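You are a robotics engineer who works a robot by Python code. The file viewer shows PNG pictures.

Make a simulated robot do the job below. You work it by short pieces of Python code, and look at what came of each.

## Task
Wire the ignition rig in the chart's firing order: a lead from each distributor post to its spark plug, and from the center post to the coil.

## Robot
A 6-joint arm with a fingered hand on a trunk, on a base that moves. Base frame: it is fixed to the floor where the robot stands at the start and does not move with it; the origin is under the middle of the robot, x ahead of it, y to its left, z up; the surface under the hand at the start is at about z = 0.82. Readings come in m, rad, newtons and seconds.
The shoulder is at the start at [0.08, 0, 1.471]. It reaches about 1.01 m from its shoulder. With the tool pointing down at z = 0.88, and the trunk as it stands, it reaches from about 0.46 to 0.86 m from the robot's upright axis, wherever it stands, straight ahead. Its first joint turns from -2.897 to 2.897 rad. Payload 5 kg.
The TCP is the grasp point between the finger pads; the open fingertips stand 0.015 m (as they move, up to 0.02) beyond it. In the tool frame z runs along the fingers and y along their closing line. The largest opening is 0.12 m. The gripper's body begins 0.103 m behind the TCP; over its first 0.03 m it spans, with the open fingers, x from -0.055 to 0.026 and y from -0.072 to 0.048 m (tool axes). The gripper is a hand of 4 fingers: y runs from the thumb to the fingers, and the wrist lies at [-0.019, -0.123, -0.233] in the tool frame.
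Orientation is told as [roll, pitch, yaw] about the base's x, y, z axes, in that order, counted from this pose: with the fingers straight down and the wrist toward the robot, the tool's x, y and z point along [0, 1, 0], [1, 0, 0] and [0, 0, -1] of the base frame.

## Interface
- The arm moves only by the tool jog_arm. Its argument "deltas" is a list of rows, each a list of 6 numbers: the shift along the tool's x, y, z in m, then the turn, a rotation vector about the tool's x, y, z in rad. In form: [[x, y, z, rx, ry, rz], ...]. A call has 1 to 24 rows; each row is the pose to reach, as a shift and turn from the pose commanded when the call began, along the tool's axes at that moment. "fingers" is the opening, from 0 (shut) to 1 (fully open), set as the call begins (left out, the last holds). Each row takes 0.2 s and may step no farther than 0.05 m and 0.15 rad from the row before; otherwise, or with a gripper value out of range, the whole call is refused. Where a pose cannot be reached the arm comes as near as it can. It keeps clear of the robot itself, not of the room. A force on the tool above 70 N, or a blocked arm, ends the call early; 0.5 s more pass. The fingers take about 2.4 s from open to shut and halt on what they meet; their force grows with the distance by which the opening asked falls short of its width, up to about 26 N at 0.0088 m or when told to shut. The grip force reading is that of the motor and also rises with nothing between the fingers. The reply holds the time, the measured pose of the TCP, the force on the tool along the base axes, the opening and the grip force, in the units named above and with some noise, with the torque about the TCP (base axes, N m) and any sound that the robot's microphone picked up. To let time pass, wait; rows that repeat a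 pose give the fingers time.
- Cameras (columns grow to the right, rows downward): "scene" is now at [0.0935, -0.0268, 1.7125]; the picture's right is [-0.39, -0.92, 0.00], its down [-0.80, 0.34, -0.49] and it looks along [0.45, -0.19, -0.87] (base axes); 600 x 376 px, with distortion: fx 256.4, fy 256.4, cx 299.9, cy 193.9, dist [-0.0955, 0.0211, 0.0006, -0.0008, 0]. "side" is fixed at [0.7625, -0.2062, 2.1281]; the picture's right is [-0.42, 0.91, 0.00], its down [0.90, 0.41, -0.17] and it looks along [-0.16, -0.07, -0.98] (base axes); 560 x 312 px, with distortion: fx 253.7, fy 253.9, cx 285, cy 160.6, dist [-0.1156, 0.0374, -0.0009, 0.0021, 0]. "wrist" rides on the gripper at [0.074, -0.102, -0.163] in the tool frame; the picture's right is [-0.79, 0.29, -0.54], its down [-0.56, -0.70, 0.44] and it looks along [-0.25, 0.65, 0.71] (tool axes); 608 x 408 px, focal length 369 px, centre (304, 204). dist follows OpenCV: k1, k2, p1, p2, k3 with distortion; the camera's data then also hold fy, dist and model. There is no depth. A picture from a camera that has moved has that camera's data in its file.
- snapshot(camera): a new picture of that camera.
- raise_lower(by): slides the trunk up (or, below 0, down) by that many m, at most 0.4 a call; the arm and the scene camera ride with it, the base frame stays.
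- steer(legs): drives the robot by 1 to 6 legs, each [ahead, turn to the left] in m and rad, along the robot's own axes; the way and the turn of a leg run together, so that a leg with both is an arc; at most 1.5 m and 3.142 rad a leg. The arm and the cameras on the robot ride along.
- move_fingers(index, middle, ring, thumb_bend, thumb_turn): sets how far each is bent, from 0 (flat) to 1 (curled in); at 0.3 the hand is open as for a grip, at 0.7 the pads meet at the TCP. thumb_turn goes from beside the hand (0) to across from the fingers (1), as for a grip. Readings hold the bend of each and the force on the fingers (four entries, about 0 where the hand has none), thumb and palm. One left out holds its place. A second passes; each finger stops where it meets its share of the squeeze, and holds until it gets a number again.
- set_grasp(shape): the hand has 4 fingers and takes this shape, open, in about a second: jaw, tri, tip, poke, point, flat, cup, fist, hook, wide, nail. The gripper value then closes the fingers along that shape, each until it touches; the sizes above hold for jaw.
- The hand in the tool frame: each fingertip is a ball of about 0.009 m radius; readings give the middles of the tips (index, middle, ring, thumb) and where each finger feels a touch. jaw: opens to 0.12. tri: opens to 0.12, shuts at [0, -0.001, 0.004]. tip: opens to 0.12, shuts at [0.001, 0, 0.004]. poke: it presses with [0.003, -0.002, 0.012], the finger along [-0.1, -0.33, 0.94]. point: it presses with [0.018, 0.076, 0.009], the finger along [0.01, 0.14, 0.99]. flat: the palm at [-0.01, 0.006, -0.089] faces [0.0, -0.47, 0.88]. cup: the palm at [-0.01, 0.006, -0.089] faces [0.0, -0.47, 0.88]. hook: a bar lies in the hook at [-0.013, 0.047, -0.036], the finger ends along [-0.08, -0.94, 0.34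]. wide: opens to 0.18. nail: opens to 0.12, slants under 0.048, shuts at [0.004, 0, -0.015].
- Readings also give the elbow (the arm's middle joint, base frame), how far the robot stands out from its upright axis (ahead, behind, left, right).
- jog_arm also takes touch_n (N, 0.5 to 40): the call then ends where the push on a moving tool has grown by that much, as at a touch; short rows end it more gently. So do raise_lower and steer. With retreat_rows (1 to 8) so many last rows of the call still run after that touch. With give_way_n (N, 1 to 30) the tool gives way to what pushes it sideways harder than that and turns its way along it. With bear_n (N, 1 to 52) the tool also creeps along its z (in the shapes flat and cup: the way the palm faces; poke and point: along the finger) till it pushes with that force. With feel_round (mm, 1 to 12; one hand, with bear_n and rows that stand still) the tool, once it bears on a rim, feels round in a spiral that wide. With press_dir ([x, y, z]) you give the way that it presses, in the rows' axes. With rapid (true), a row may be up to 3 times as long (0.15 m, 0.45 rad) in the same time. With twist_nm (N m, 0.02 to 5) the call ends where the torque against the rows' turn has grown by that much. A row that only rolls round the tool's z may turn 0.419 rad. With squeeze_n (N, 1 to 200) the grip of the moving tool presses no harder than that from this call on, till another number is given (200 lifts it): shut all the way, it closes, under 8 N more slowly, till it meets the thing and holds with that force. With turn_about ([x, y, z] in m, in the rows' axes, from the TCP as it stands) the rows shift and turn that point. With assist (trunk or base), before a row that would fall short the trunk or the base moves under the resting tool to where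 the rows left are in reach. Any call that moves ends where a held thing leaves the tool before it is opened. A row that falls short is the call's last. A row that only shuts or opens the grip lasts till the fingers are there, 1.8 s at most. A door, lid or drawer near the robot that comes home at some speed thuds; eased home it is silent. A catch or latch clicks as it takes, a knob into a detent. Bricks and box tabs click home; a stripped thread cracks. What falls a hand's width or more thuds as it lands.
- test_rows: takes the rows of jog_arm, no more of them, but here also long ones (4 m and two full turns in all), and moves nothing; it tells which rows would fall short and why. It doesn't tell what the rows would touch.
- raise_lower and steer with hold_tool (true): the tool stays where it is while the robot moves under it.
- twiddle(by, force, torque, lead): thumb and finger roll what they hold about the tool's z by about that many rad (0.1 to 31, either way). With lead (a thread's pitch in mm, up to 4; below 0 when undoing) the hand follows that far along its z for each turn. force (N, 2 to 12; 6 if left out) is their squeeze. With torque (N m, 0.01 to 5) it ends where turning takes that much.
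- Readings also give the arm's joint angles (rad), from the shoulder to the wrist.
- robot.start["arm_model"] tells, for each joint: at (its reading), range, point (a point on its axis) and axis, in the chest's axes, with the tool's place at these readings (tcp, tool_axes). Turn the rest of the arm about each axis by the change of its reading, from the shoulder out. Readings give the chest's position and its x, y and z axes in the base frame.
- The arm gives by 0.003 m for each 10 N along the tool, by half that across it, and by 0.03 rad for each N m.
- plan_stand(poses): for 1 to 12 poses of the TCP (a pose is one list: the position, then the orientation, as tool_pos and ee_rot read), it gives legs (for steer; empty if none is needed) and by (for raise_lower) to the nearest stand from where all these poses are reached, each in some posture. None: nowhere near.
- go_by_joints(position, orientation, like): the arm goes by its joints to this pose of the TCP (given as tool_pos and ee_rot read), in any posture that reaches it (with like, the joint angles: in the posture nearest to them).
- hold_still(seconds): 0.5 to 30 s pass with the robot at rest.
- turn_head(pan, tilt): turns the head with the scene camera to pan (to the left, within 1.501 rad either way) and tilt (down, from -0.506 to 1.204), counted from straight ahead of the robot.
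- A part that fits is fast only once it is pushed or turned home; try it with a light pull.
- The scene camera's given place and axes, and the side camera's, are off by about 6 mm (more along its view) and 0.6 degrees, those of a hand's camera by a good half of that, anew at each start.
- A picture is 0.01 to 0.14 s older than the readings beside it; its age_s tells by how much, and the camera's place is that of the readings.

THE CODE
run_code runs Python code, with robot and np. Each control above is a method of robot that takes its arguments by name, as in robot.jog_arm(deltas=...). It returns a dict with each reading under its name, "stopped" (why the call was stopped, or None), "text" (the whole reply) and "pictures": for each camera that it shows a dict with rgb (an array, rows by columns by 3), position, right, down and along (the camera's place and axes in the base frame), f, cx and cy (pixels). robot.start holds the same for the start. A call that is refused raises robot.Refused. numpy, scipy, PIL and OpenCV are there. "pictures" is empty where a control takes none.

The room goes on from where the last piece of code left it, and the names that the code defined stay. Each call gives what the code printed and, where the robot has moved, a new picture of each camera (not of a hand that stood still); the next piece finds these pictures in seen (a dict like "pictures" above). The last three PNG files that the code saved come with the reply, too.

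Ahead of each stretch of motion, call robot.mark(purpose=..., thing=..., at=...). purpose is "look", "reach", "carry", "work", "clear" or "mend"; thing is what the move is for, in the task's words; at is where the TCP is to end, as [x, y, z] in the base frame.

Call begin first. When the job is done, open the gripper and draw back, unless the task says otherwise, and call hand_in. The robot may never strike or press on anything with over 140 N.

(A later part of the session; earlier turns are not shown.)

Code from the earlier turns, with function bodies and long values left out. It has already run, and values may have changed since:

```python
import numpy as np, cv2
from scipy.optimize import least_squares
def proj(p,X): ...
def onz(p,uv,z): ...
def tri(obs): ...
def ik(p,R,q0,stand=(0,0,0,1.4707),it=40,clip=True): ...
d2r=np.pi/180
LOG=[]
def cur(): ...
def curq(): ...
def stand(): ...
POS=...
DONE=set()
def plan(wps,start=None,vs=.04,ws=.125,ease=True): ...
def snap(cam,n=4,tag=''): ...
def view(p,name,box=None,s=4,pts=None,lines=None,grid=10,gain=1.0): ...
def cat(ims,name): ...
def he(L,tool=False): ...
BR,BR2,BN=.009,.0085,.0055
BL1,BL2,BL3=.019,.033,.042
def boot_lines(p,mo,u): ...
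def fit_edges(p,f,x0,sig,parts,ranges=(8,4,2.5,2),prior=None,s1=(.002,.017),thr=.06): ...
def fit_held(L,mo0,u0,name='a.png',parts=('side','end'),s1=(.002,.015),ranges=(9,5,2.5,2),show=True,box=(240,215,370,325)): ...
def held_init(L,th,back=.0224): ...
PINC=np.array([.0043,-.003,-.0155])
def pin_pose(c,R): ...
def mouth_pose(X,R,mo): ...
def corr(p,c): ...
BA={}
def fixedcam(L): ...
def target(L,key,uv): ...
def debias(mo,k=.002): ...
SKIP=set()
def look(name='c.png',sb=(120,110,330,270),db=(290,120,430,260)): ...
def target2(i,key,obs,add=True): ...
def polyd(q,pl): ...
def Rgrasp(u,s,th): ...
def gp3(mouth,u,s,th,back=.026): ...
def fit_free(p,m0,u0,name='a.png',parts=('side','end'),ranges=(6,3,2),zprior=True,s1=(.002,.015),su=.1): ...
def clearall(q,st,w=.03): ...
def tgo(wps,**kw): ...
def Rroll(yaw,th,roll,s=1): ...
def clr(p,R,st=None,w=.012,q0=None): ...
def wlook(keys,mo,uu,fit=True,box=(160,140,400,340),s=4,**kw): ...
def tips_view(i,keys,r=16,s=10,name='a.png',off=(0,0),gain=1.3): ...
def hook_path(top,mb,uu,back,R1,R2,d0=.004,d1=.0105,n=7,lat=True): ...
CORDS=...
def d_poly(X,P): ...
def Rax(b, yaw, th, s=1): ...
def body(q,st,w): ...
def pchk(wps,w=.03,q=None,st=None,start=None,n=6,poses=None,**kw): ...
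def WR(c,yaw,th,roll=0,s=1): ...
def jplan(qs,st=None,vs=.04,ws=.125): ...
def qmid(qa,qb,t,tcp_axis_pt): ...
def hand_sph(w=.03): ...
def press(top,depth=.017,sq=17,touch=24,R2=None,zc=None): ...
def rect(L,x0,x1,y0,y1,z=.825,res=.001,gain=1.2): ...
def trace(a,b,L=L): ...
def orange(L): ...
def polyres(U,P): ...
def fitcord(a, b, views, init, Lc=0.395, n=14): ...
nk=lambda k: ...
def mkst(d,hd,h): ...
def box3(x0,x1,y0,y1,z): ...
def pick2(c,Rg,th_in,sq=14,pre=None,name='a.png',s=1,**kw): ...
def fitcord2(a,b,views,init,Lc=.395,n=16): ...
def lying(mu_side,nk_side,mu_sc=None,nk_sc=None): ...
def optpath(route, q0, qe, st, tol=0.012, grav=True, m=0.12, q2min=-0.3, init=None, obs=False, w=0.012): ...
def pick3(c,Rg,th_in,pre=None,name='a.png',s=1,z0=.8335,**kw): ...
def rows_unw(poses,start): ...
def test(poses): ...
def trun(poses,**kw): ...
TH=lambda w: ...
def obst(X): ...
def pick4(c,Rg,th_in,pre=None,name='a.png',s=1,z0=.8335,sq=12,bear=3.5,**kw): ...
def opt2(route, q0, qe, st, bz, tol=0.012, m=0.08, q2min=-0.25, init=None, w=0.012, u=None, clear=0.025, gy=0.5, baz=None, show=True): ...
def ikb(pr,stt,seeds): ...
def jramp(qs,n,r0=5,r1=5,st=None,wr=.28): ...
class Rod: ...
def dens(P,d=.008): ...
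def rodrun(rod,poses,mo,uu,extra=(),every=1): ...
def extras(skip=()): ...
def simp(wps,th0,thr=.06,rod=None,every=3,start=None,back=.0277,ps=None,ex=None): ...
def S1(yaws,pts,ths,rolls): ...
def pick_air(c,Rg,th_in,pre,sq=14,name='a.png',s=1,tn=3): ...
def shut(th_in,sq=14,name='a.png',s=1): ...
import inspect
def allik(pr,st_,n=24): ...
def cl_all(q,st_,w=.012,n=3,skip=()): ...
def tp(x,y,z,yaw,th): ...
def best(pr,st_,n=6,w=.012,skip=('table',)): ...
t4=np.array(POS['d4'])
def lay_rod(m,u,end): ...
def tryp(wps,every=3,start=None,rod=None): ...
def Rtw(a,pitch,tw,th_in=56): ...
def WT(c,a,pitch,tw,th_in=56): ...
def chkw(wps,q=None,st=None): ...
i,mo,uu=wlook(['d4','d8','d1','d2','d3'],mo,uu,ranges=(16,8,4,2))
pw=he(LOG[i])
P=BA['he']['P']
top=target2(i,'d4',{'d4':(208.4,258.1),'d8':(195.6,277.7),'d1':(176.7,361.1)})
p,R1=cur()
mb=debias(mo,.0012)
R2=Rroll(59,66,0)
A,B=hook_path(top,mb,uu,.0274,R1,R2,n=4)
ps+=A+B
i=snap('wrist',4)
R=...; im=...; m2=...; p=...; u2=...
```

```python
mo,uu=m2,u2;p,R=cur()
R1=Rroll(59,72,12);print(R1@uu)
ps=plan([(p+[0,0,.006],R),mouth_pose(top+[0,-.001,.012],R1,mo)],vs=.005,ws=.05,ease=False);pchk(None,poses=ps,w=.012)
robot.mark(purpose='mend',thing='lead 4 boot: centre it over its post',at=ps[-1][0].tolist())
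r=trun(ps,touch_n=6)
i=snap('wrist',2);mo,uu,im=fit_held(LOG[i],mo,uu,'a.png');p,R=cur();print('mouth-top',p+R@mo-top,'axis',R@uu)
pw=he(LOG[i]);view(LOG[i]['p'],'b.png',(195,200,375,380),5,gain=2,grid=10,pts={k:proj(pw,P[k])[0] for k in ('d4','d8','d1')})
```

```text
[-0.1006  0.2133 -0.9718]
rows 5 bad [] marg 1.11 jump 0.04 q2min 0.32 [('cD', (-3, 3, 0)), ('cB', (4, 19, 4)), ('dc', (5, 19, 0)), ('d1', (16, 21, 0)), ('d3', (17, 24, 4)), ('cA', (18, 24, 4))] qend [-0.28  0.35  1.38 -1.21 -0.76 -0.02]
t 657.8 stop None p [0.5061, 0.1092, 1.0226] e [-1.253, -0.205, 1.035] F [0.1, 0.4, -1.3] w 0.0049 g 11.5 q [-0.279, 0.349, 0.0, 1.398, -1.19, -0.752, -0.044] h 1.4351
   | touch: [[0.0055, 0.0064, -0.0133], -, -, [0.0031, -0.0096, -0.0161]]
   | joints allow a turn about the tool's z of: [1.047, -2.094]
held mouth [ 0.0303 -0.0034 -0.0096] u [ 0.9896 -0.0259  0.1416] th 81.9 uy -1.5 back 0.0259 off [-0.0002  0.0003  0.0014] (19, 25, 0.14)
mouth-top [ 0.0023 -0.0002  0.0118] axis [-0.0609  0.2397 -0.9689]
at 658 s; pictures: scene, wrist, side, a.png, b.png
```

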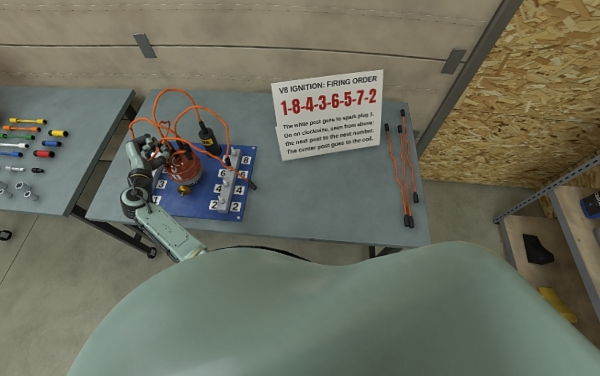

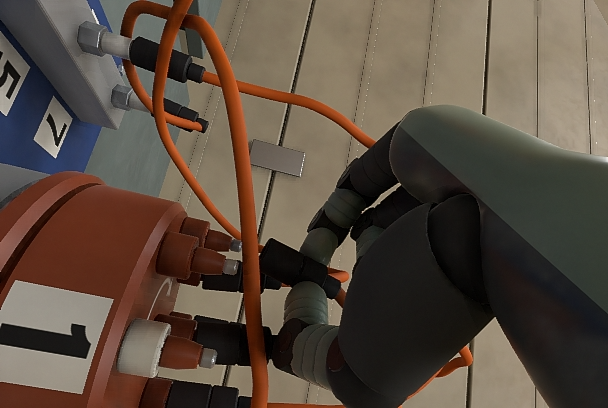

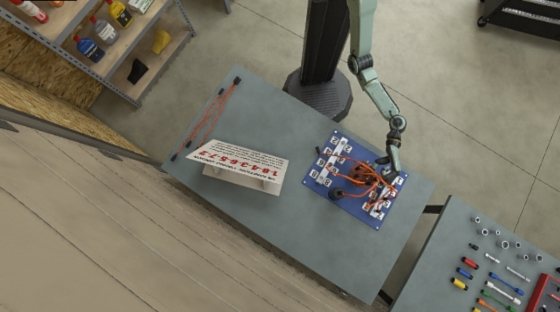

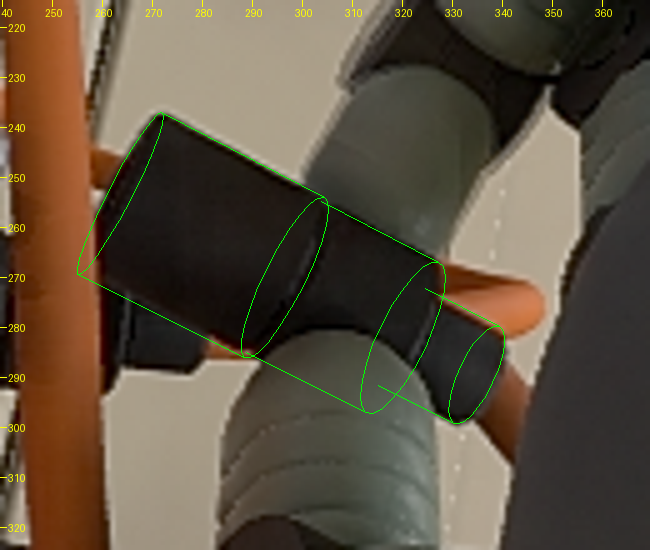

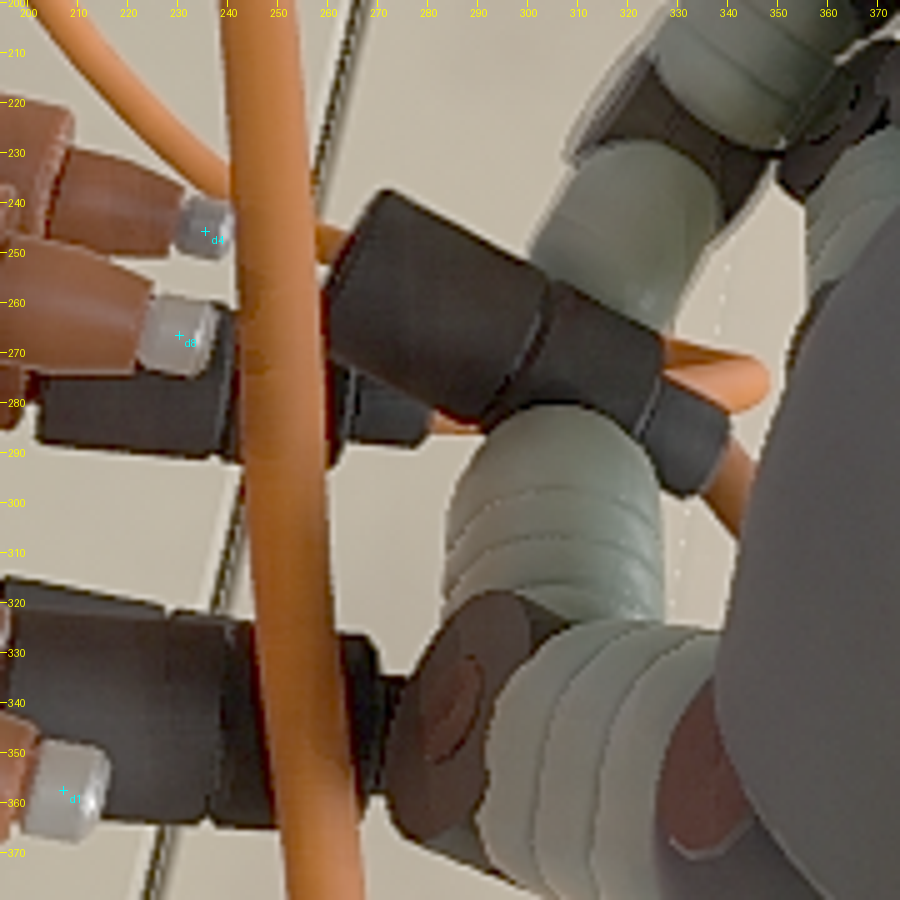

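```python
top=target2(i,'d4',{'d4':(236.2,245.0),'d8':(231,266.6),'d1':(208.3,358.0)});print(top)
p,R1=cur();mb=debias(mo,.0012)
ps=plan([mouth_pose(top+[.0003,-.0012,.0045],R1,mb)],vs=.004,ws=.05,ease=False)
robot.mark(purpose='work',thing='lead 4 boot onto its distributor post',at=(ps[-1][0]-[0,0,.02]).tolist())
r=trun(ps,touch_n=5)
i=snap('wrist',1);mo,uu,im=fit_held(LOG[i],mo,uu,'a.png',ranges=(5,2.5,2));p,R=cur();print('mouth-top',p+R@mo-top,'axis',R@uu)
pw=he(LOG[i]);view(LOG[i]['p'],'b.png',(215,215,355,315),8,gain=2.4,grid=10,pts={k:proj(pw,P[k])[0] for k in ('d4','d8')})
```

```text
pnp res 0.4 shift [-0.0008  0.0005  0.0002]
[0.4884 0.1212 0.9851]
t 659.3 stop None p [0.5041, 0.1081, 1.015] e [-1.251, -0.207, 1.036] F [-0.6, 0.0, 0.3] w 0.005 g 12.5 q [-0.281, 0.344, 0.0, 1.382, -1.21, -0.745, -0.016] h 1.4351
   | touch: [[0.0077, 0.006, -0.0139], -, -, [0.003, -0.0113, -0.0162]]
   | joints allow a turn about the tool's z of: [1.047, -2.094]
held mouth [ 0.0313 -0.0072 -0.0132] u [ 0.9849 -0.1725  0.0162] th 89.1 uy -9.9 back 0.0269 off [0.     0.0003 0.0009] (15, 25, 0.3)
mouth-top [-0.0045 -0.0032  0.0034] axis [-0.2407  0.1709 -0.9554]
at 660 s; pictures: scene, wrist, side, a.png, b.png
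```

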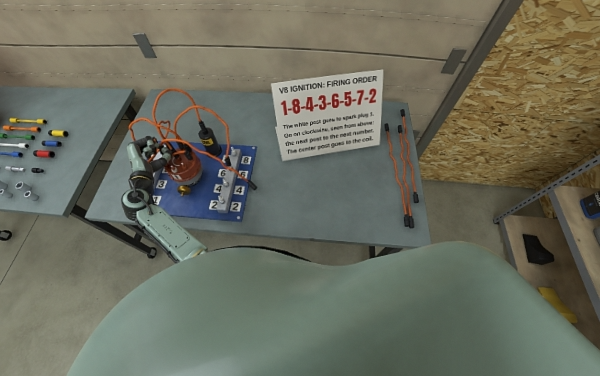

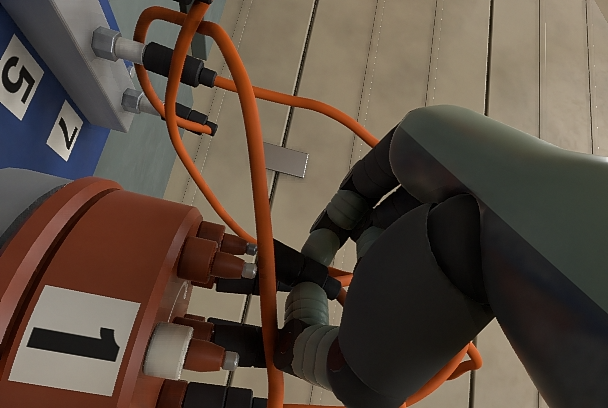

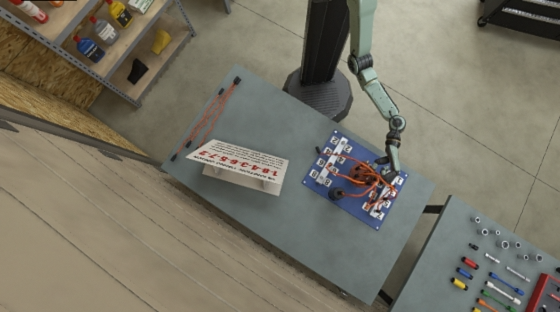

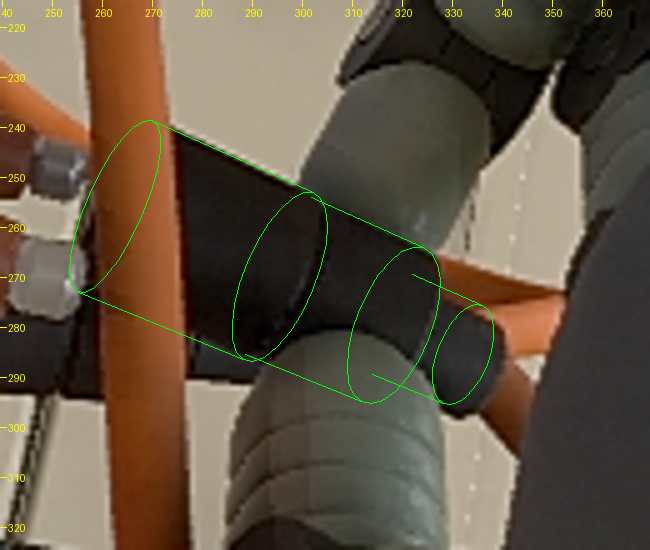

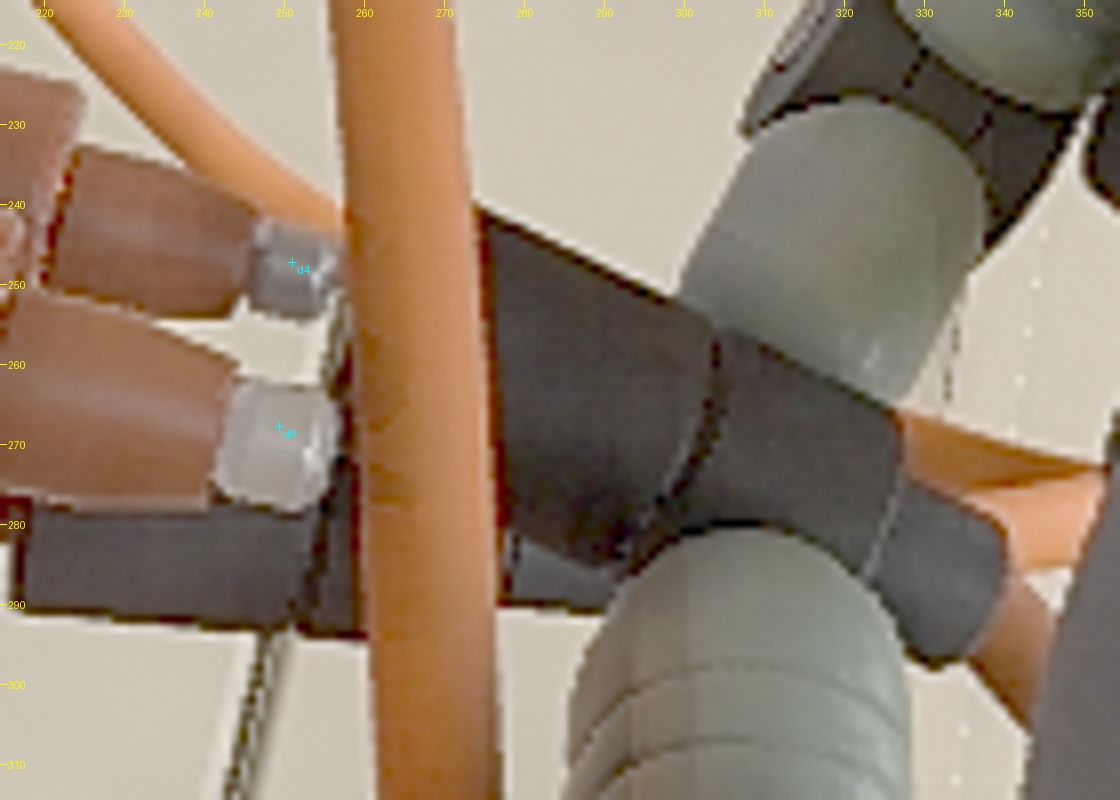

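```python
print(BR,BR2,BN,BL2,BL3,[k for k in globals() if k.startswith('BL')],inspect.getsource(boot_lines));print(LOG[i]['tips'],LOG[i-1]['tips'])
def fit_manual(L,mo0,u0,curves,name='a.png',sig_ax=.06):
    p=he(L,True);t=np.array(L['tips']);mid=(t[0]+t[3])/2;ax=(t[0]-t[3]);ax/=np.linalg.norm(ax)
    u0=np.array(u0)/np.linalg.norm(u0);e1=np.cross([0,1,0],u0);e1/=np.linalg.norm(e1);e2=np.cross(u0,e1)
    def f(x):
        u=u0+x[3]*e1+x[4]*e2;return np.array(x[:3]),u/np.linalg.norm(u)
    def res(x):
        mo_,u=f(x);Ls=boot_lines(p,mo_,u);c=mo_+u*((mid-mo_)@u);e=[]
        for idx,pts in curves:
            for uv in pts:
                e.append(min(float(d_poly(np.array([[uv[0],uv[1],0.]]),np.c_[np.array(Ls[j]),np.zeros(len(Ls[j]))])[0]) for j in idx)/.4)
        return np.r_[e,((c-mid)@ax-.0003)/.0004,(c-mid)@np.cross(ax,u)/.003,(u@ax)/sig_ax]
    s=least_squares(res,np.r_[mo0,0,0],x_scale=[.002]*3+[.1,.1],loss='soft_l1');mo_,u=f(s.x)
    view(p,name,(240,215,370,325),7,lines=boot_lines(p,mo_,u),gain=2.4)
    print('mouth',mo_,'th',round(np.arctan2(u[0],u[2])/d2r,1),'uy',round(np.arcsin(u[1])/d2r,1),'back',(mo_-mid)@u,'res',np.abs(s.fun).round(1));return mo_,u
Ls=boot_lines(he(LOG[i],True),mo,uu);print([(j,len(l),np.round(l[0]).tolist(),np.round(l[len(l)//2]).tolist()) for j,l in enumerate(Ls)])
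```

```text
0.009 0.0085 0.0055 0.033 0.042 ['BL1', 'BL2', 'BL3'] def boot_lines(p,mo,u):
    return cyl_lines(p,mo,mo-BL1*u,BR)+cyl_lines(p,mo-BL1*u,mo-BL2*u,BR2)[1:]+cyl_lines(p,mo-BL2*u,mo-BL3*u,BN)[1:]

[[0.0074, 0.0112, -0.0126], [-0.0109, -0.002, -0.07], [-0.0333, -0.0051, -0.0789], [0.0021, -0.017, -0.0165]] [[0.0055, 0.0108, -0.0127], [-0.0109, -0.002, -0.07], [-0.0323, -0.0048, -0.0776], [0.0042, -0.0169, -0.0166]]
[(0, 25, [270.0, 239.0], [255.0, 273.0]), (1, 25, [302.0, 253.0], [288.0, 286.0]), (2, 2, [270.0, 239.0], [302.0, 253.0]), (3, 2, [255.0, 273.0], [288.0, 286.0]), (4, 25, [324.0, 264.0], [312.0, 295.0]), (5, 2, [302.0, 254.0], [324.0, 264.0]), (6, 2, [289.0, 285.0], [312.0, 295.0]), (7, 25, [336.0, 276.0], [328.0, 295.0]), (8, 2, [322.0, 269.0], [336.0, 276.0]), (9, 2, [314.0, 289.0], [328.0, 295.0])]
at 660 s; pictures: none, as the robot has not moved
```

```python
L=dict(LOG[i]);L['tips']=(np.array(LOG[i]['tips'])+np.array(LOG[i-1]['tips'])+np.array(LOG[i-2]['tips']))/3
curves=[((2,),[(275,240.6),(287,246.3),(299,252)]),((3,),[(277.5,280.3),(284,283.2),(290,285.8)]),((5,),[(308,256.6),(317,261),(326,265.2)]),
 ((1,),[(304,258),(303.8,264),(302,270),(299,275),(296.5,277.8)]),((4,),[(327.6,268),(327.3,274),(325.5,280),(323,285)]),((8,),[(330,274.6),(337,278.3)]),((7,),[(340.2,283),(339.3,289),(336,295),(332,297.5)])]
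for sa in (.06,.3):
    m3,u3=fit_manual(L,mo,uu,curves,'a.png',sa);p,R=cur();print('mouth-top',p+R@m3-top,R@u3)
```

```text
mouth [ 0.0301 -0.0038 -0.0089] th 81.4 uy -3.4 back 0.026587558948590734 res [0.9 0.9 0.8 1.9 2.  3.4 1.  0.7 1.  1.2 1.6 2.5 0.9 1.2 0.9 1.  1.2 2.  1.5 2.4 0.1 1.7 1.5 0.7 1.7 0.7 1.4]
mouth-top [ 0.0011 -0.0026  0.0039] [-0.0715  0.2092 -0.9753]
mouth [ 0.03   -0.0036 -0.0086] th 81.1 uy -3.2 back 0.026515758377617785 res [1.  0.9 0.8 1.8 1.9 3.2 1.  0.8 1.  1.2 1.7 2.6 1.1 1.1 1.  1.  1.1 1.9 1.5 2.3 0.1 1.6 1.4 0.8 2.  0.8 0.3]
mouth-top [ 0.0014 -0.0026  0.004 ] [-0.066   0.2104 -0.9754]
at 660 s; pictures: a.png
```

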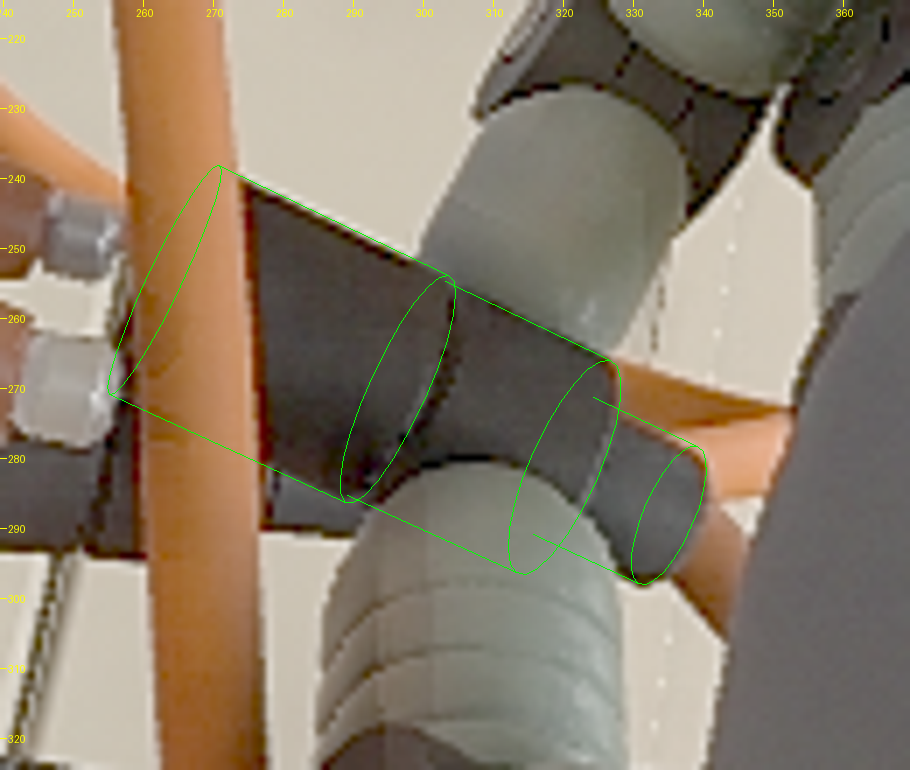

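```python
mo,uu=m3,u3;mb=debias(mo,.0014);p,R1=cur()
R2=Rroll(58,72,0)
A,B=hook_path(top,mb,uu,.0266,R1,R2,n=4)
ps=[mouth_pose(top+[.0002,-.0008,.003],R1,mb)]+A[2:]+B
pchk(None,poses=ps,w=.012)
r=trun(ps,touch_n=7)
i=snap('wrist',1);view(LOG[i]['p'],'a.png',(200,190,380,350),5.5,gain=2)
```

```text
tilt 13 az -73
rows 8 bad [] marg 1.14 jump 0.08 q2min 0.35 [('cD', (-10, 3, 3)), ('dc', (5, 19, 1)), ('cB', (9, 19, 0)), ('d1', (10, 21, 3)), ('d8', (13, 19, 7)), ('d3', (17, 24, 3))] qend [-0.31  0.41  1.31 -1.09 -0.87 -0.24]
t 664.1 stop None p [0.5035, 0.1145, 1.0021] e [-1.263, 0.003, 1.008] F [1.9, 0.6, 3.3] w 0.0058 g 19.2 q [-0.307, 0.419, 0.0, 1.302, -1.105, -0.869, -0.241] h 1.4351
   | touch: [[0.0059, 0.0057, -0.013], -, -, [0.0016, -0.0114, -0.0156]]
   | joints allow a turn about the tool's z of: [1.047, -1.571]
at 664 s; pictures: scene, wrist, side, a.png
```

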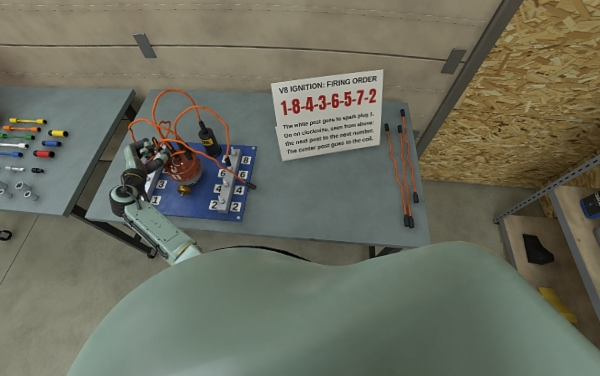

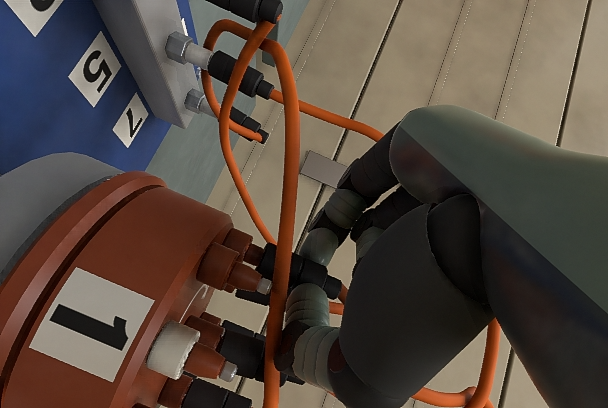

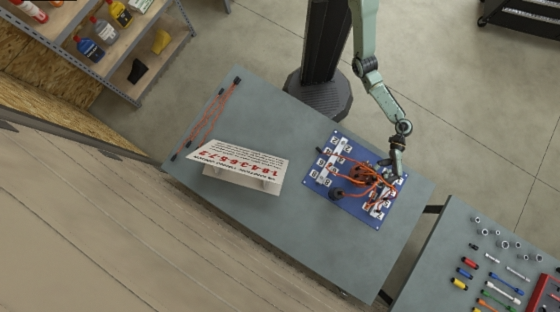

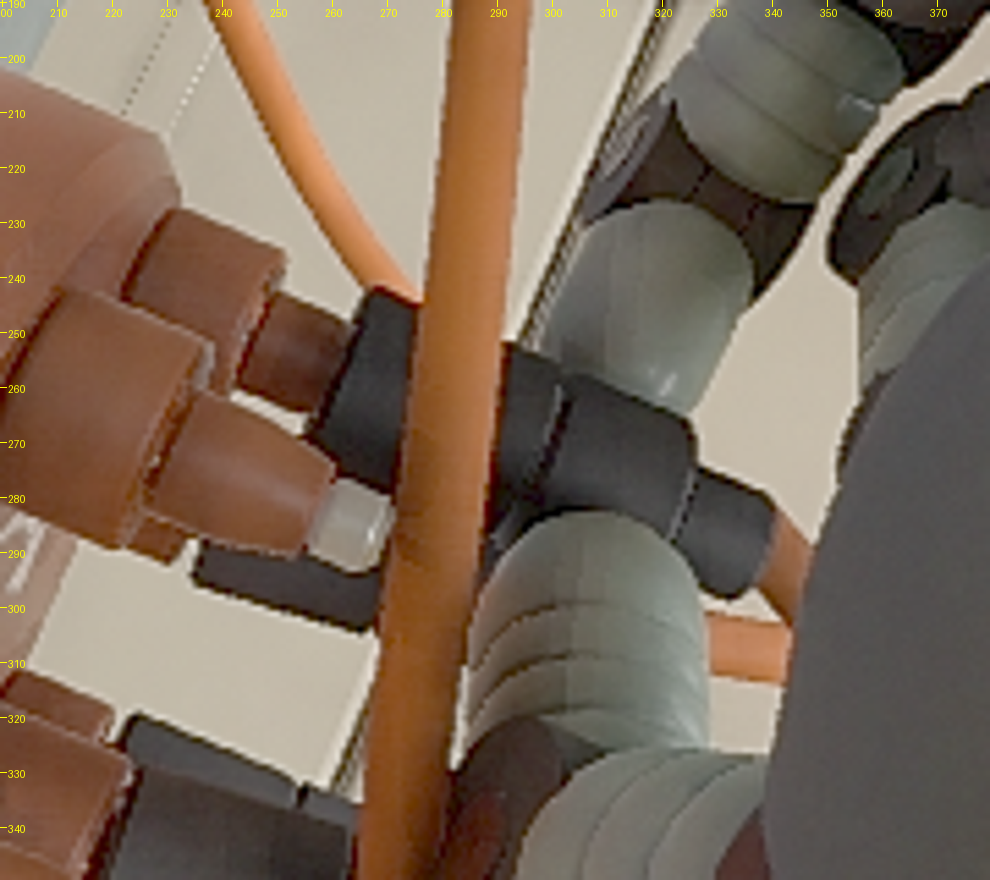

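```python
r=press(top,depth=.015,sq=20)
i=snap('wrist',1);view(LOG[i]['p'],'a.png',(200,190,380,350),5.5,gain=2)
```

```text
pinch-top [ 0.0007 -0.0016  0.0178]
rows 6 bad [] marg 1.14 jump 0.01 q2min 0.42 [('cD', (-10, 3, 3)), ('d8', (3, 3, 5)), ('d1', (4, 21, 5))] qend [-0.31  0.42  1.26 -1.14 -0.85 -0.19]
t 666.0 stop None p [0.5051, 0.117, 0.9926] e [-1.264, -0.002, 1.009] F [1.4, -0.3, 12.5] w 0.0054 g 20.1 q [-0.309, 0.422, 0.0, 1.265, -1.131, -0.853, -0.197] h 1.4356
   | touch: [[0.0045, 0.0067, -0.0134], -, -, [-0.0001, -0.0095, -0.0155]]
   | joints allow a turn about the tool's z of: [1.047, -1.571]
   | heard: snap
at 666 s; pictures: scene, wrist, side, a.png
```

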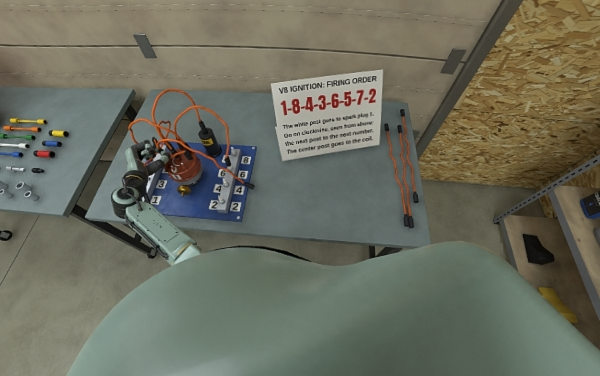

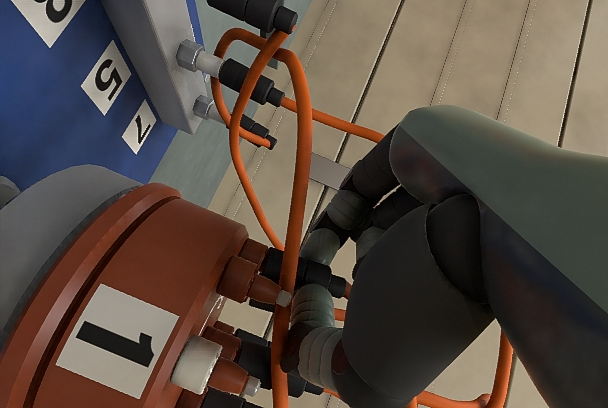

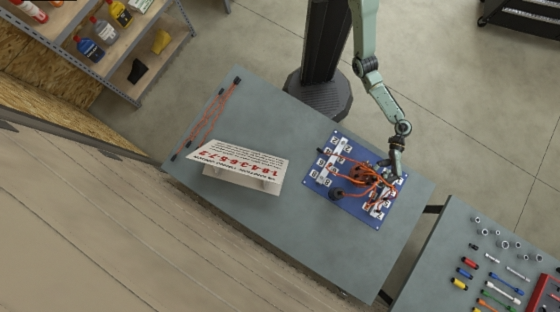

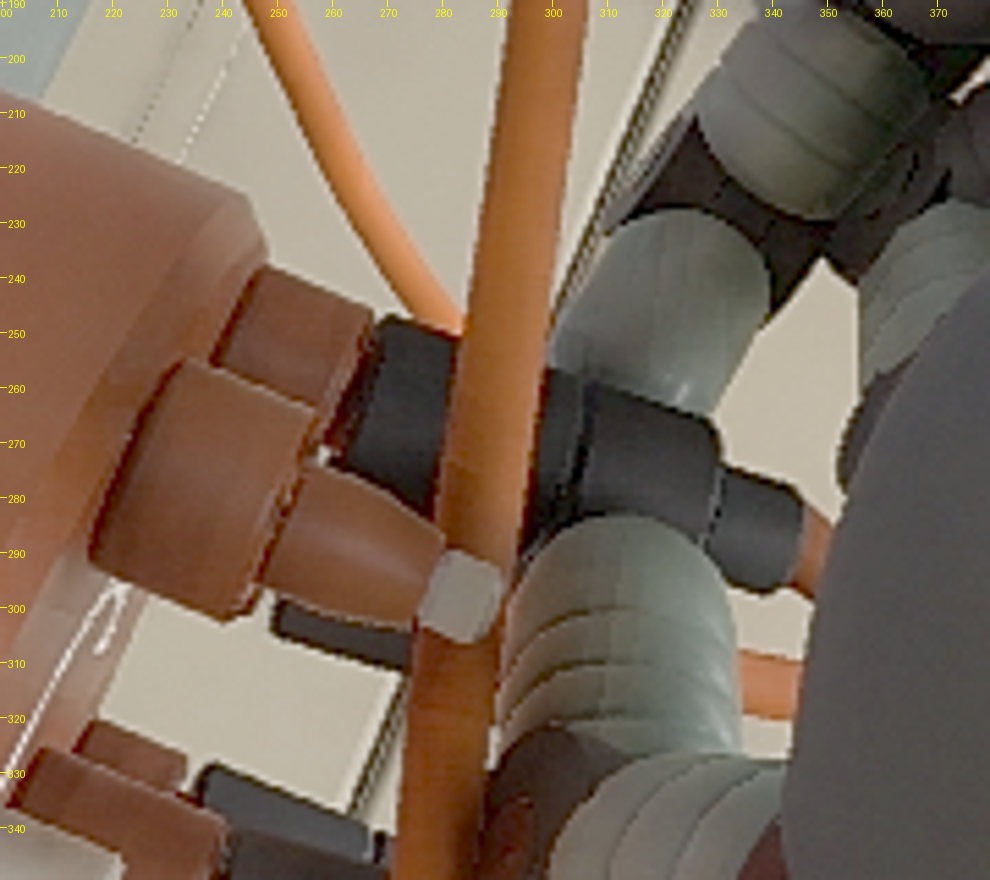

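```python
DONE.add('d4');SKIP.clear()
p,R=cur();c0=p+R@PINC;hb=np.array([np.cos(146*d2r),np.sin(146*d2r),0])
out=[pin_pose(c0+[0,0,.004],R),pin_pose(c0+[0,0,.007],R),pin_pose(c0+hb*.007+[0,0,.013],Rroll(58,70,-1)),pin_pose(c0+hb*.02+[0,0,.021],Rroll(58,67,-2)),pin_pose(c0+hb*.04+[0,0,.032],Rroll(59,63,-2)),pin_pose(c0+hb*.065+[0,0,.045],Rroll(62,58,0))]
qo=pchk(None,poses=out,w=.022,n=5)
robot.mark(purpose='clear',thing='lead 4 boot on its distributor post',at=out[-1][0].tolist())
r=trun(out,fingers=.18,touch_n=6)
i1,i2=look('c.png',sb=(140,100,290,220),db=(290,120,410,220))
```

```text
rows 6 bad [] marg 0.94 jump 0.13 q2min 0.43 [('cD', (-9, 3, 0)), ('d4', (-1, 25, 0)), ('dc', (9, 19, 1)), ('d1', (10, 21, 0)), ('d8', (11, 19, 0))] qend [-0.35  0.43  1.53 -0.72 -1.06 -0.47]
t 669.9 stop None p [0.448, 0.1552, 1.0277] e [-1.014, 0.004, 1.077] F [0.2, -0.2, -0.2] w 0.0233 g 0.1 q [-0.36, 0.421, 0.0, 1.529, -0.737, -1.068, -0.457] h 1.4344
   | joints allow a turn about the tool's z of: [1.571, -1.92]
at 670 s; pictures: scene, wrist, side, c.png
```

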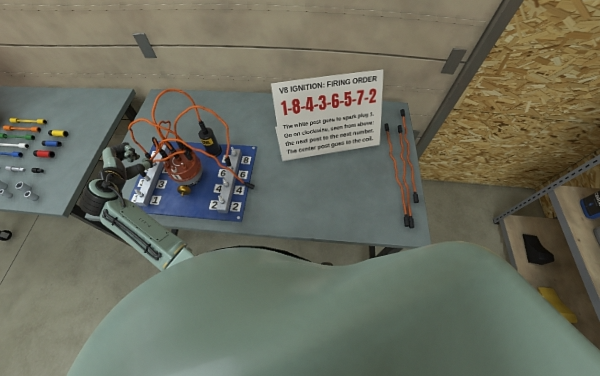

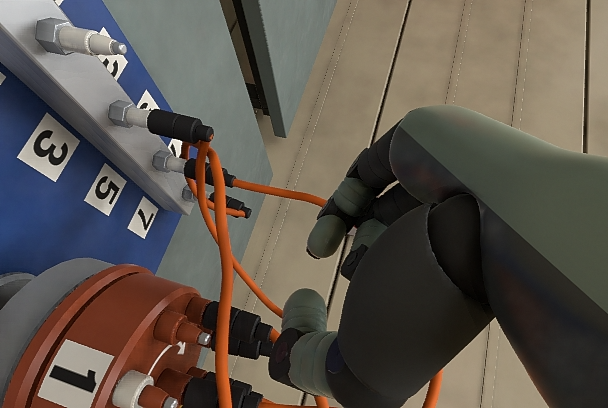

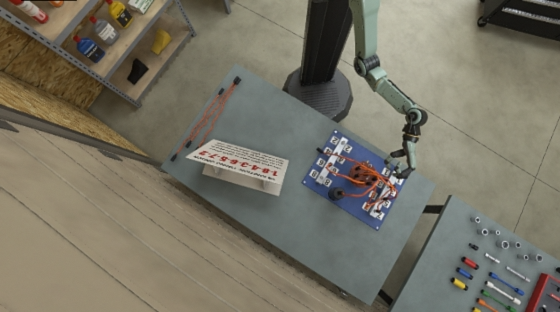

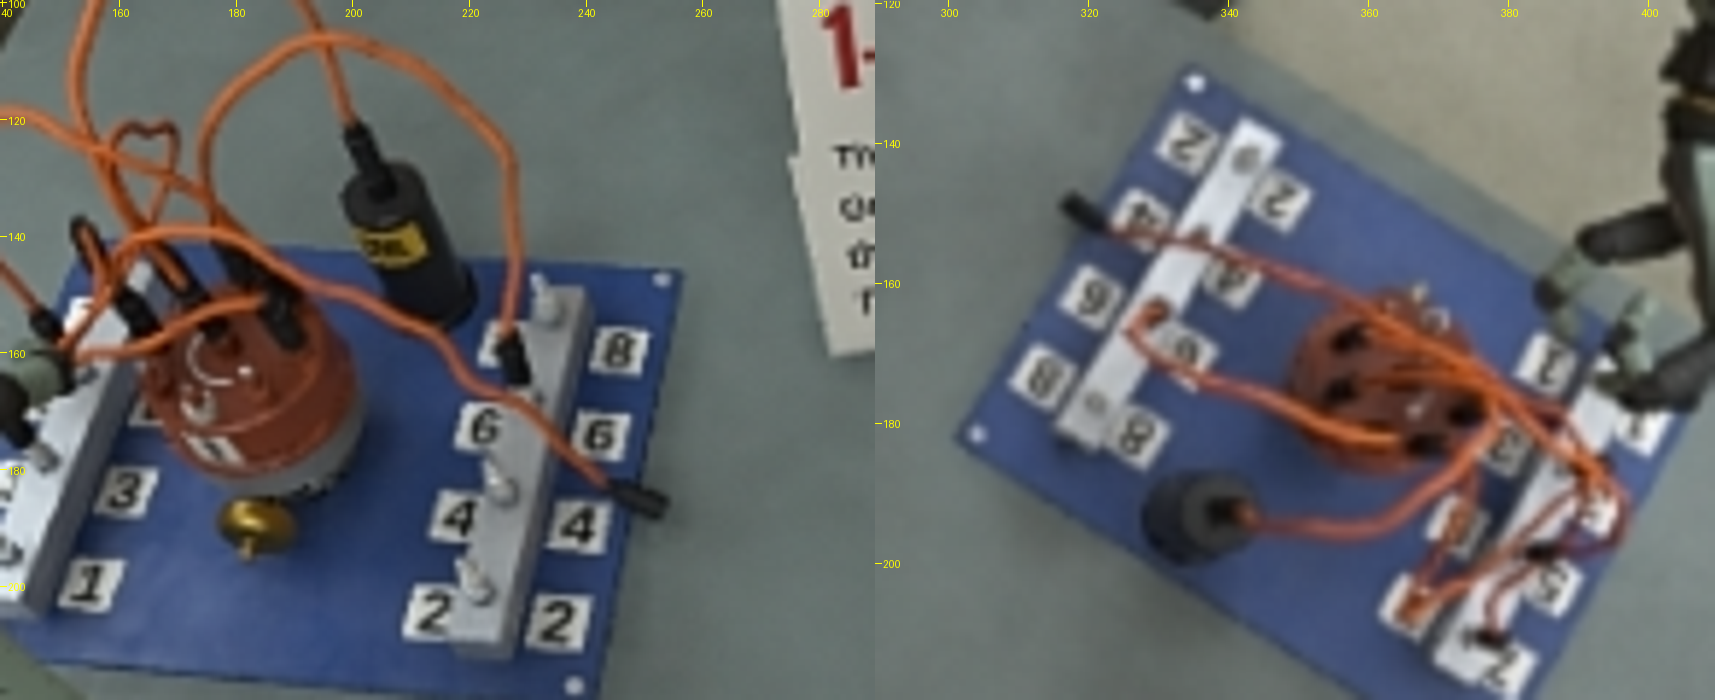

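```python
S,D=fixedcam(LOG[i1]),fixedcam(LOG[i2]);st=stand()
M=tri([(S,(253.7,186.6)),(D,(316.5,148.5))]);N=tri([(S,(243.3,183)),(D,(322.7,152.7))]);print(M,N)
for z in (.829,.837): print(z,onz(S,(253.7,186.6),z),onz(D,(316.5,148.5),z),onz(S,(243.3,183),z),onz(D,(322.7,152.7),z))
M=(onz(S,(253.7,186.6),.835)+onz(D,(316.5,148.5),.835))/2;N=(onz(S,(243.3,183),.836)+onz(D,(322.7,152.7),.836))/2
um=(M-N)/np.linalg.norm(M-N);az=np.arctan2(um[1],um[0])/d2r;cpk=M-um*.026;print(M,az,np.linalg.norm(M-N),cpk)
CORDS['I']=fitcord2(nk('d4'),N,[(S,[(160,143),(166,139.5),(176,139.5),(185,144.5),(193,149),(205,153.5),(215,158),(220,164.5),(229,169),(238,178)],.002),(D,[(372,172),(362,165),(350,159),(338,153.5),(328,152)],.003)],[(.48,.11,1.05),(.465,.06,1.07),(.45,0,1.02),(.44,-.07,.93)]);print(CORDS['I'][::2].round(3).tolist())
tp4=np.array(POS['p4'])
for s_,yw in ((1,az-90),(-1,az+90)):
  for th in (-45,-30,-15,0): print(s_,round(yw),th,best(WR(cpk,yw,th,0,s_),st,10,w=.034,skip=('cI',)))
for s_,yw in ((1,130),(1,145),(1,160),(1,175),(-1,-20),(-1,-5)):
  for th in (45,60,75): print('p4',s_,yw,th,best(WR(tp4+[0,0,.008],yw,th,0,s_),st,10,skip=('cI','p4')))
```

```text
(array([ 0.4322, -0.1725,  0.8292]), [0.0010081526556443854, 0.0010081526556444628]) (array([ 0.4424, -0.1347,  0.8422]), [0.001054674269919125, 0.0010546742699191576])
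0.829 [ 0.4322 -0.1714  0.829 ] [ 0.4323 -0.1734  0.829 ] [ 0.4502 -0.1307  0.829 ] [ 0.4393 -0.135   0.829 ]
0.837 [ 0.4275 -0.1728  0.837 ] [ 0.4343 -0.1736  0.837 ] [ 0.4454 -0.1325  0.837 ] [ 0.4413 -0.1355  0.837 ]
[ 0.4313 -0.173   0.835 ] -107.37974499059011 0.0411007378114094 [ 0.439  -0.1482  0.8356]
cost 13.3
[[0.489, 0.121, 1.009], [0.488, 0.091, 1.053], [0.48, 0.041, 1.061], [0.465, -0.004, 1.035], [0.459, -0.047, 1.003], [0.447, -0.08, 0.962], [0.444, -0.109, 0.915], [0.442, -0.126, 0.863]]
1 -197 -45 None
1 -197 -30 None
1 -197 -15 None
1 -197 0 None
-1 -17 -45 ([-0.02, 0.47, 0.98, -0.97, -1.57, 0.7], 0.44, [('p4', (-17, 12))])
-1 -17 -30 ([0.04, 0.34, 1.27, -0.8, -1.49, 0.68], 0.51, [('board', (-4, 24))])
-1 -17 -15 ([0.11, 0.23, 1.47, -0.61, -1.38, 0.7], 0.63, [('board', (-3, 24))])
-1 -17 0 ([0.21, 0.13, 1.6, -0.41, -1.23, 0.71], 0.78, [('board', (-3, 24))])
p4 1 130 45 ([0.51, 0.28, 1.5, 0.96, -1.58, -2.36], 0.42, [('p2', (24, 20))])
p4 1 130 60 ([0.56, 0.2, 1.49, 1.14, -1.46, -2.63], 0.38, [('p2', (14, 1))])
p4 1 130 75 ([0.6, 0.15, 1.41, 1.36, -1.38, -2.95], 0.05, [('p2', (4, 1))])
p4 1 145 45 ([0.51, 0.41, 1.31, 0.98, -1.77, -2.56], 0.24, [('p2', (19, 20))])
p4 1 145 60 ([0.57, 0.34, 1.29, 1.16, -1.69, -2.79], 0.21, [('p2', (13, 1))])
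p4 1 145 75 None
p4 1 160 45 ([0.5, 0.54, 1.08, 0.95, -1.92, -2.78], 0.08, [('p6', (16, 3))])
p4 1 160 60 ([0.56, 0.51, 1.02, 1.12, -1.87, -2.99], 0.01, [('p2', (17, 20))])
p4 1 160 75 None
p4 1 175 45 None
p4 1 175 60 None
p4 1 175 75 None
p4 -1 -20 45 ([0.31, -0.05, 1.81, 0.15, -0.8, 0.85], 0.75, [('p2', (19, 21))])
p4 -1 -20 60 ([0.38, -0.09, 1.71, 0.56, -0.55, 0.62], 0.86, [('p2', (15, 21))])
p4 -1 -20 75 ([0.42, -0.09, 1.55, 1.3, -0.41, 0.04], 1.02, [('p2', (12, 21))])
p4 -1 -5 45 ([0.43, 0.02, 1.74, 0.54, -0.93, 0.37], 0.83, [('p6', (8, 1))])
p4 -1 -5 60 ([0.51, 0.0, 1.61, 0.94, -0.82, 0.16], 0.96, [('p6', (11, 20))])
p4 -1 -5 75 ([0.55, 0.02, 1.43, 1.4, -0.79, -0.12], 1.13, [('p6', (12, 20))])
at 670 s; pictures: none, as the robot has not moved
```

```python
for h in (1.434,1.52):
  st_=(st[0],st[1],st[2],h)
  for yw in (125,135,145,152):
    for th,ro in ((-30,0),(-15,0),(-25,-10)): print(h,yw,th,ro,best(WR(cpk,yw,th,ro),st_,8,w=.034,skip=('cI','board')))
j=[k for k,L in enumerate(LOG) if L['cam']=='wrist' and 565<L['t']<567][0];ph=he(LOG[j],True);ims=[]
for th in (-60,-45,-30):
    u=np.array([np.sin(th*d2r),0,np.cos(th*d2r)]);m=PINC+.027*u+[.001,0,.002]
    ims.append(view(LOG[j]['p'],None,(240,200,400,360),4,lines=boot_lines(ph,m,u),pts={'tip':proj(ph,m+.012*u)[0],'t3':proj(ph,m+.035*u)[0]}))
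cat(ims,'a.png')
```

```text
1.434 125 -30 0 None
1.434 125 -15 0 None
1.434 125 -25 -10 None
1.434 135 -30 0 None
1.434 135 -15 0 None
1.434 135 -25 -10 None
1.434 145 -30 0 None
1.434 145 -15 0 None
1.434 145 -25 -10 None
1.434 152 -30 0 None
1.434 152 -15 0 None
1.434 152 -25 -10 None
1.52 125 -30 0 None
1.52 125 -15 0 None
1.52 125 -25 -10 None
1.52 135 -30 0 None
1.52 135 -15 0 None
1.52 135 -25 -10 None
1.52 145 -30 0 None
1.52 145 -15 0 None
1.52 145 -25 -10 None
1.52 152 -30 0 None
1.52 152 -15 0 None
1.52 152 -25 -10 None
at 670 s; pictures: a.png
```

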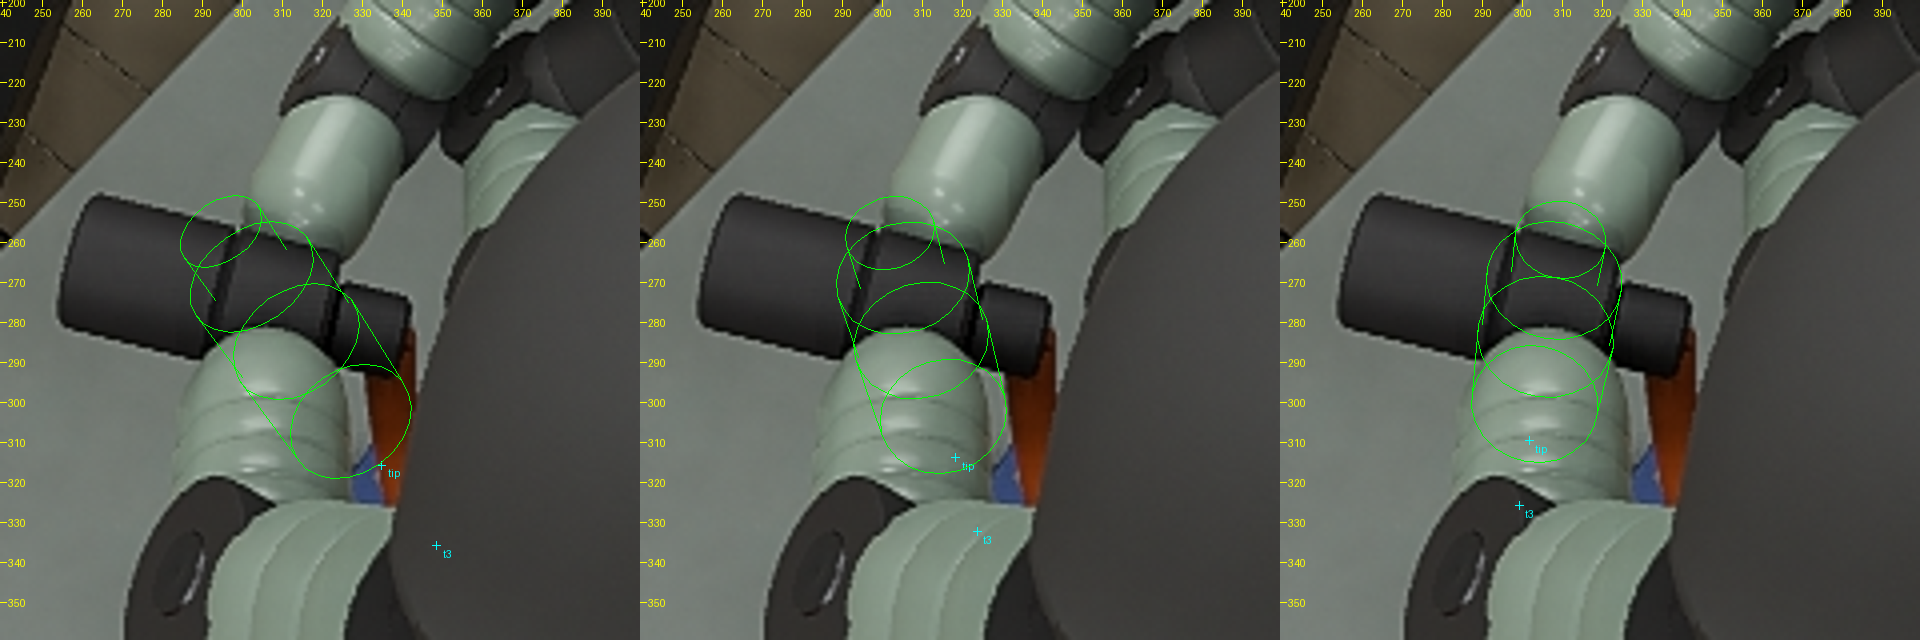

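```python
M=np.array([.4322,-.1725,.829]);um=(M-np.array([.4435,-.1345,.842]));um/=np.linalg.norm(um);cpk=M-um*.026;print(cpk,um)
Rg=Rroll(az+90,-10,0,-1)
wps=[WR([.375,.12,1.07],50,45),WR([.345,0,1.07],25,28),WR([.36,-.13,1.02],0,14),WR([.42,-.175,.94],-14,10),pin_pose(cpk+[-.004,-.012,.042],Rg)]
Q=[curq()]+chkw(wps);ps=jplan(Q);pchk(None,poses=ps,w=.034);print(cl_all(ik(*pin_pose(cpk,Rg),Q[-1],st)[0],st,.034,5))
```

```text
[ 0.4392 -0.1488  0.8371] [-0.2708 -0.9108 -0.3116]
[-0.39  0.4   1.78 -0.67 -1.45 -0.36] 0.0 yaw 50 gy 0.00 [('cB', (91, 22)), ('d4', (94, 24)), ('cH', (94, 22))]
[-0.25  0.31  2.05 -0.63 -1.78 -0.1 ] 0.0 yaw 25 gy 0.00 [('cI', (84, 1)), ('d7', (90, 1)), ('dc', (96, 1))]
[ 0.05  0.16  2.15 -0.5  -1.78  0.21] 0.0 yaw 0 gy 0.00 [('cI', (80, 1)), ('p6', (109, 1)), ('cC', (111, 1))]
[ 0.19  0.17  1.87 -0.48 -1.56  0.45] 0.0 yaw -14 gy 0.00 [('cI', (60, 24)), ('cC', (76, 1)), ('p6', (79, 1))]
[ 0.17  0.19  1.66 -0.53 -1.44  0.62] 0.0 yaw -17 gy 0.00 [('cI', (28, 25)), ('board', (41, 24)), ('table', (48, 24))]
rows 17 bad [] marg 0.22 jump 0.15 q2min 0.16 [('cI', (32, 25, 16)), ('board', (41, 24, 16)), ('table', (48, 24, 16)), ('p6', (48, 10, 16)), ('railR', (51, 3, 16)), ('cC', (51, 2, 16))] qend [ 0.17  0.19  1.66 -0.53 -1.44  0.62]
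[('board', (-2, 24)), ('table', (6, 24)), ('cI', (13, 10)), ('railR', (28, 21)), ('p6', (32, 10))]
at 670 s; pictures: none, as the robot has not moved
```

```python
robot.mark(purpose='reach',thing='free boot of lead 4',at=pin_pose(cpk,Rg)[0].tolist())
r=trun(ps,fingers=.28)
i=snap('wrist',2);pw=he(LOG[i])
view(LOG[i]['p'],'a.png',(200,190,400,390),4.5,grid=10,gain=1.5,lines=boot_lines(pw,M,um))
```

```text
t 673.8 stop None p [0.4366, -0.169, 0.8626] e [-0.171, 0.005, -0.298] F [-1.1, -0.2, 0.8] w 0.0336 g 0.0 q [0.169, 0.188, 0.0, 1.656, -0.52, -1.431, 0.611] h 1.4344
   | joints allow a turn about the tool's z of: [1.396, -2.967]
at 674 s; pictures: scene, wrist, side, a.png
```

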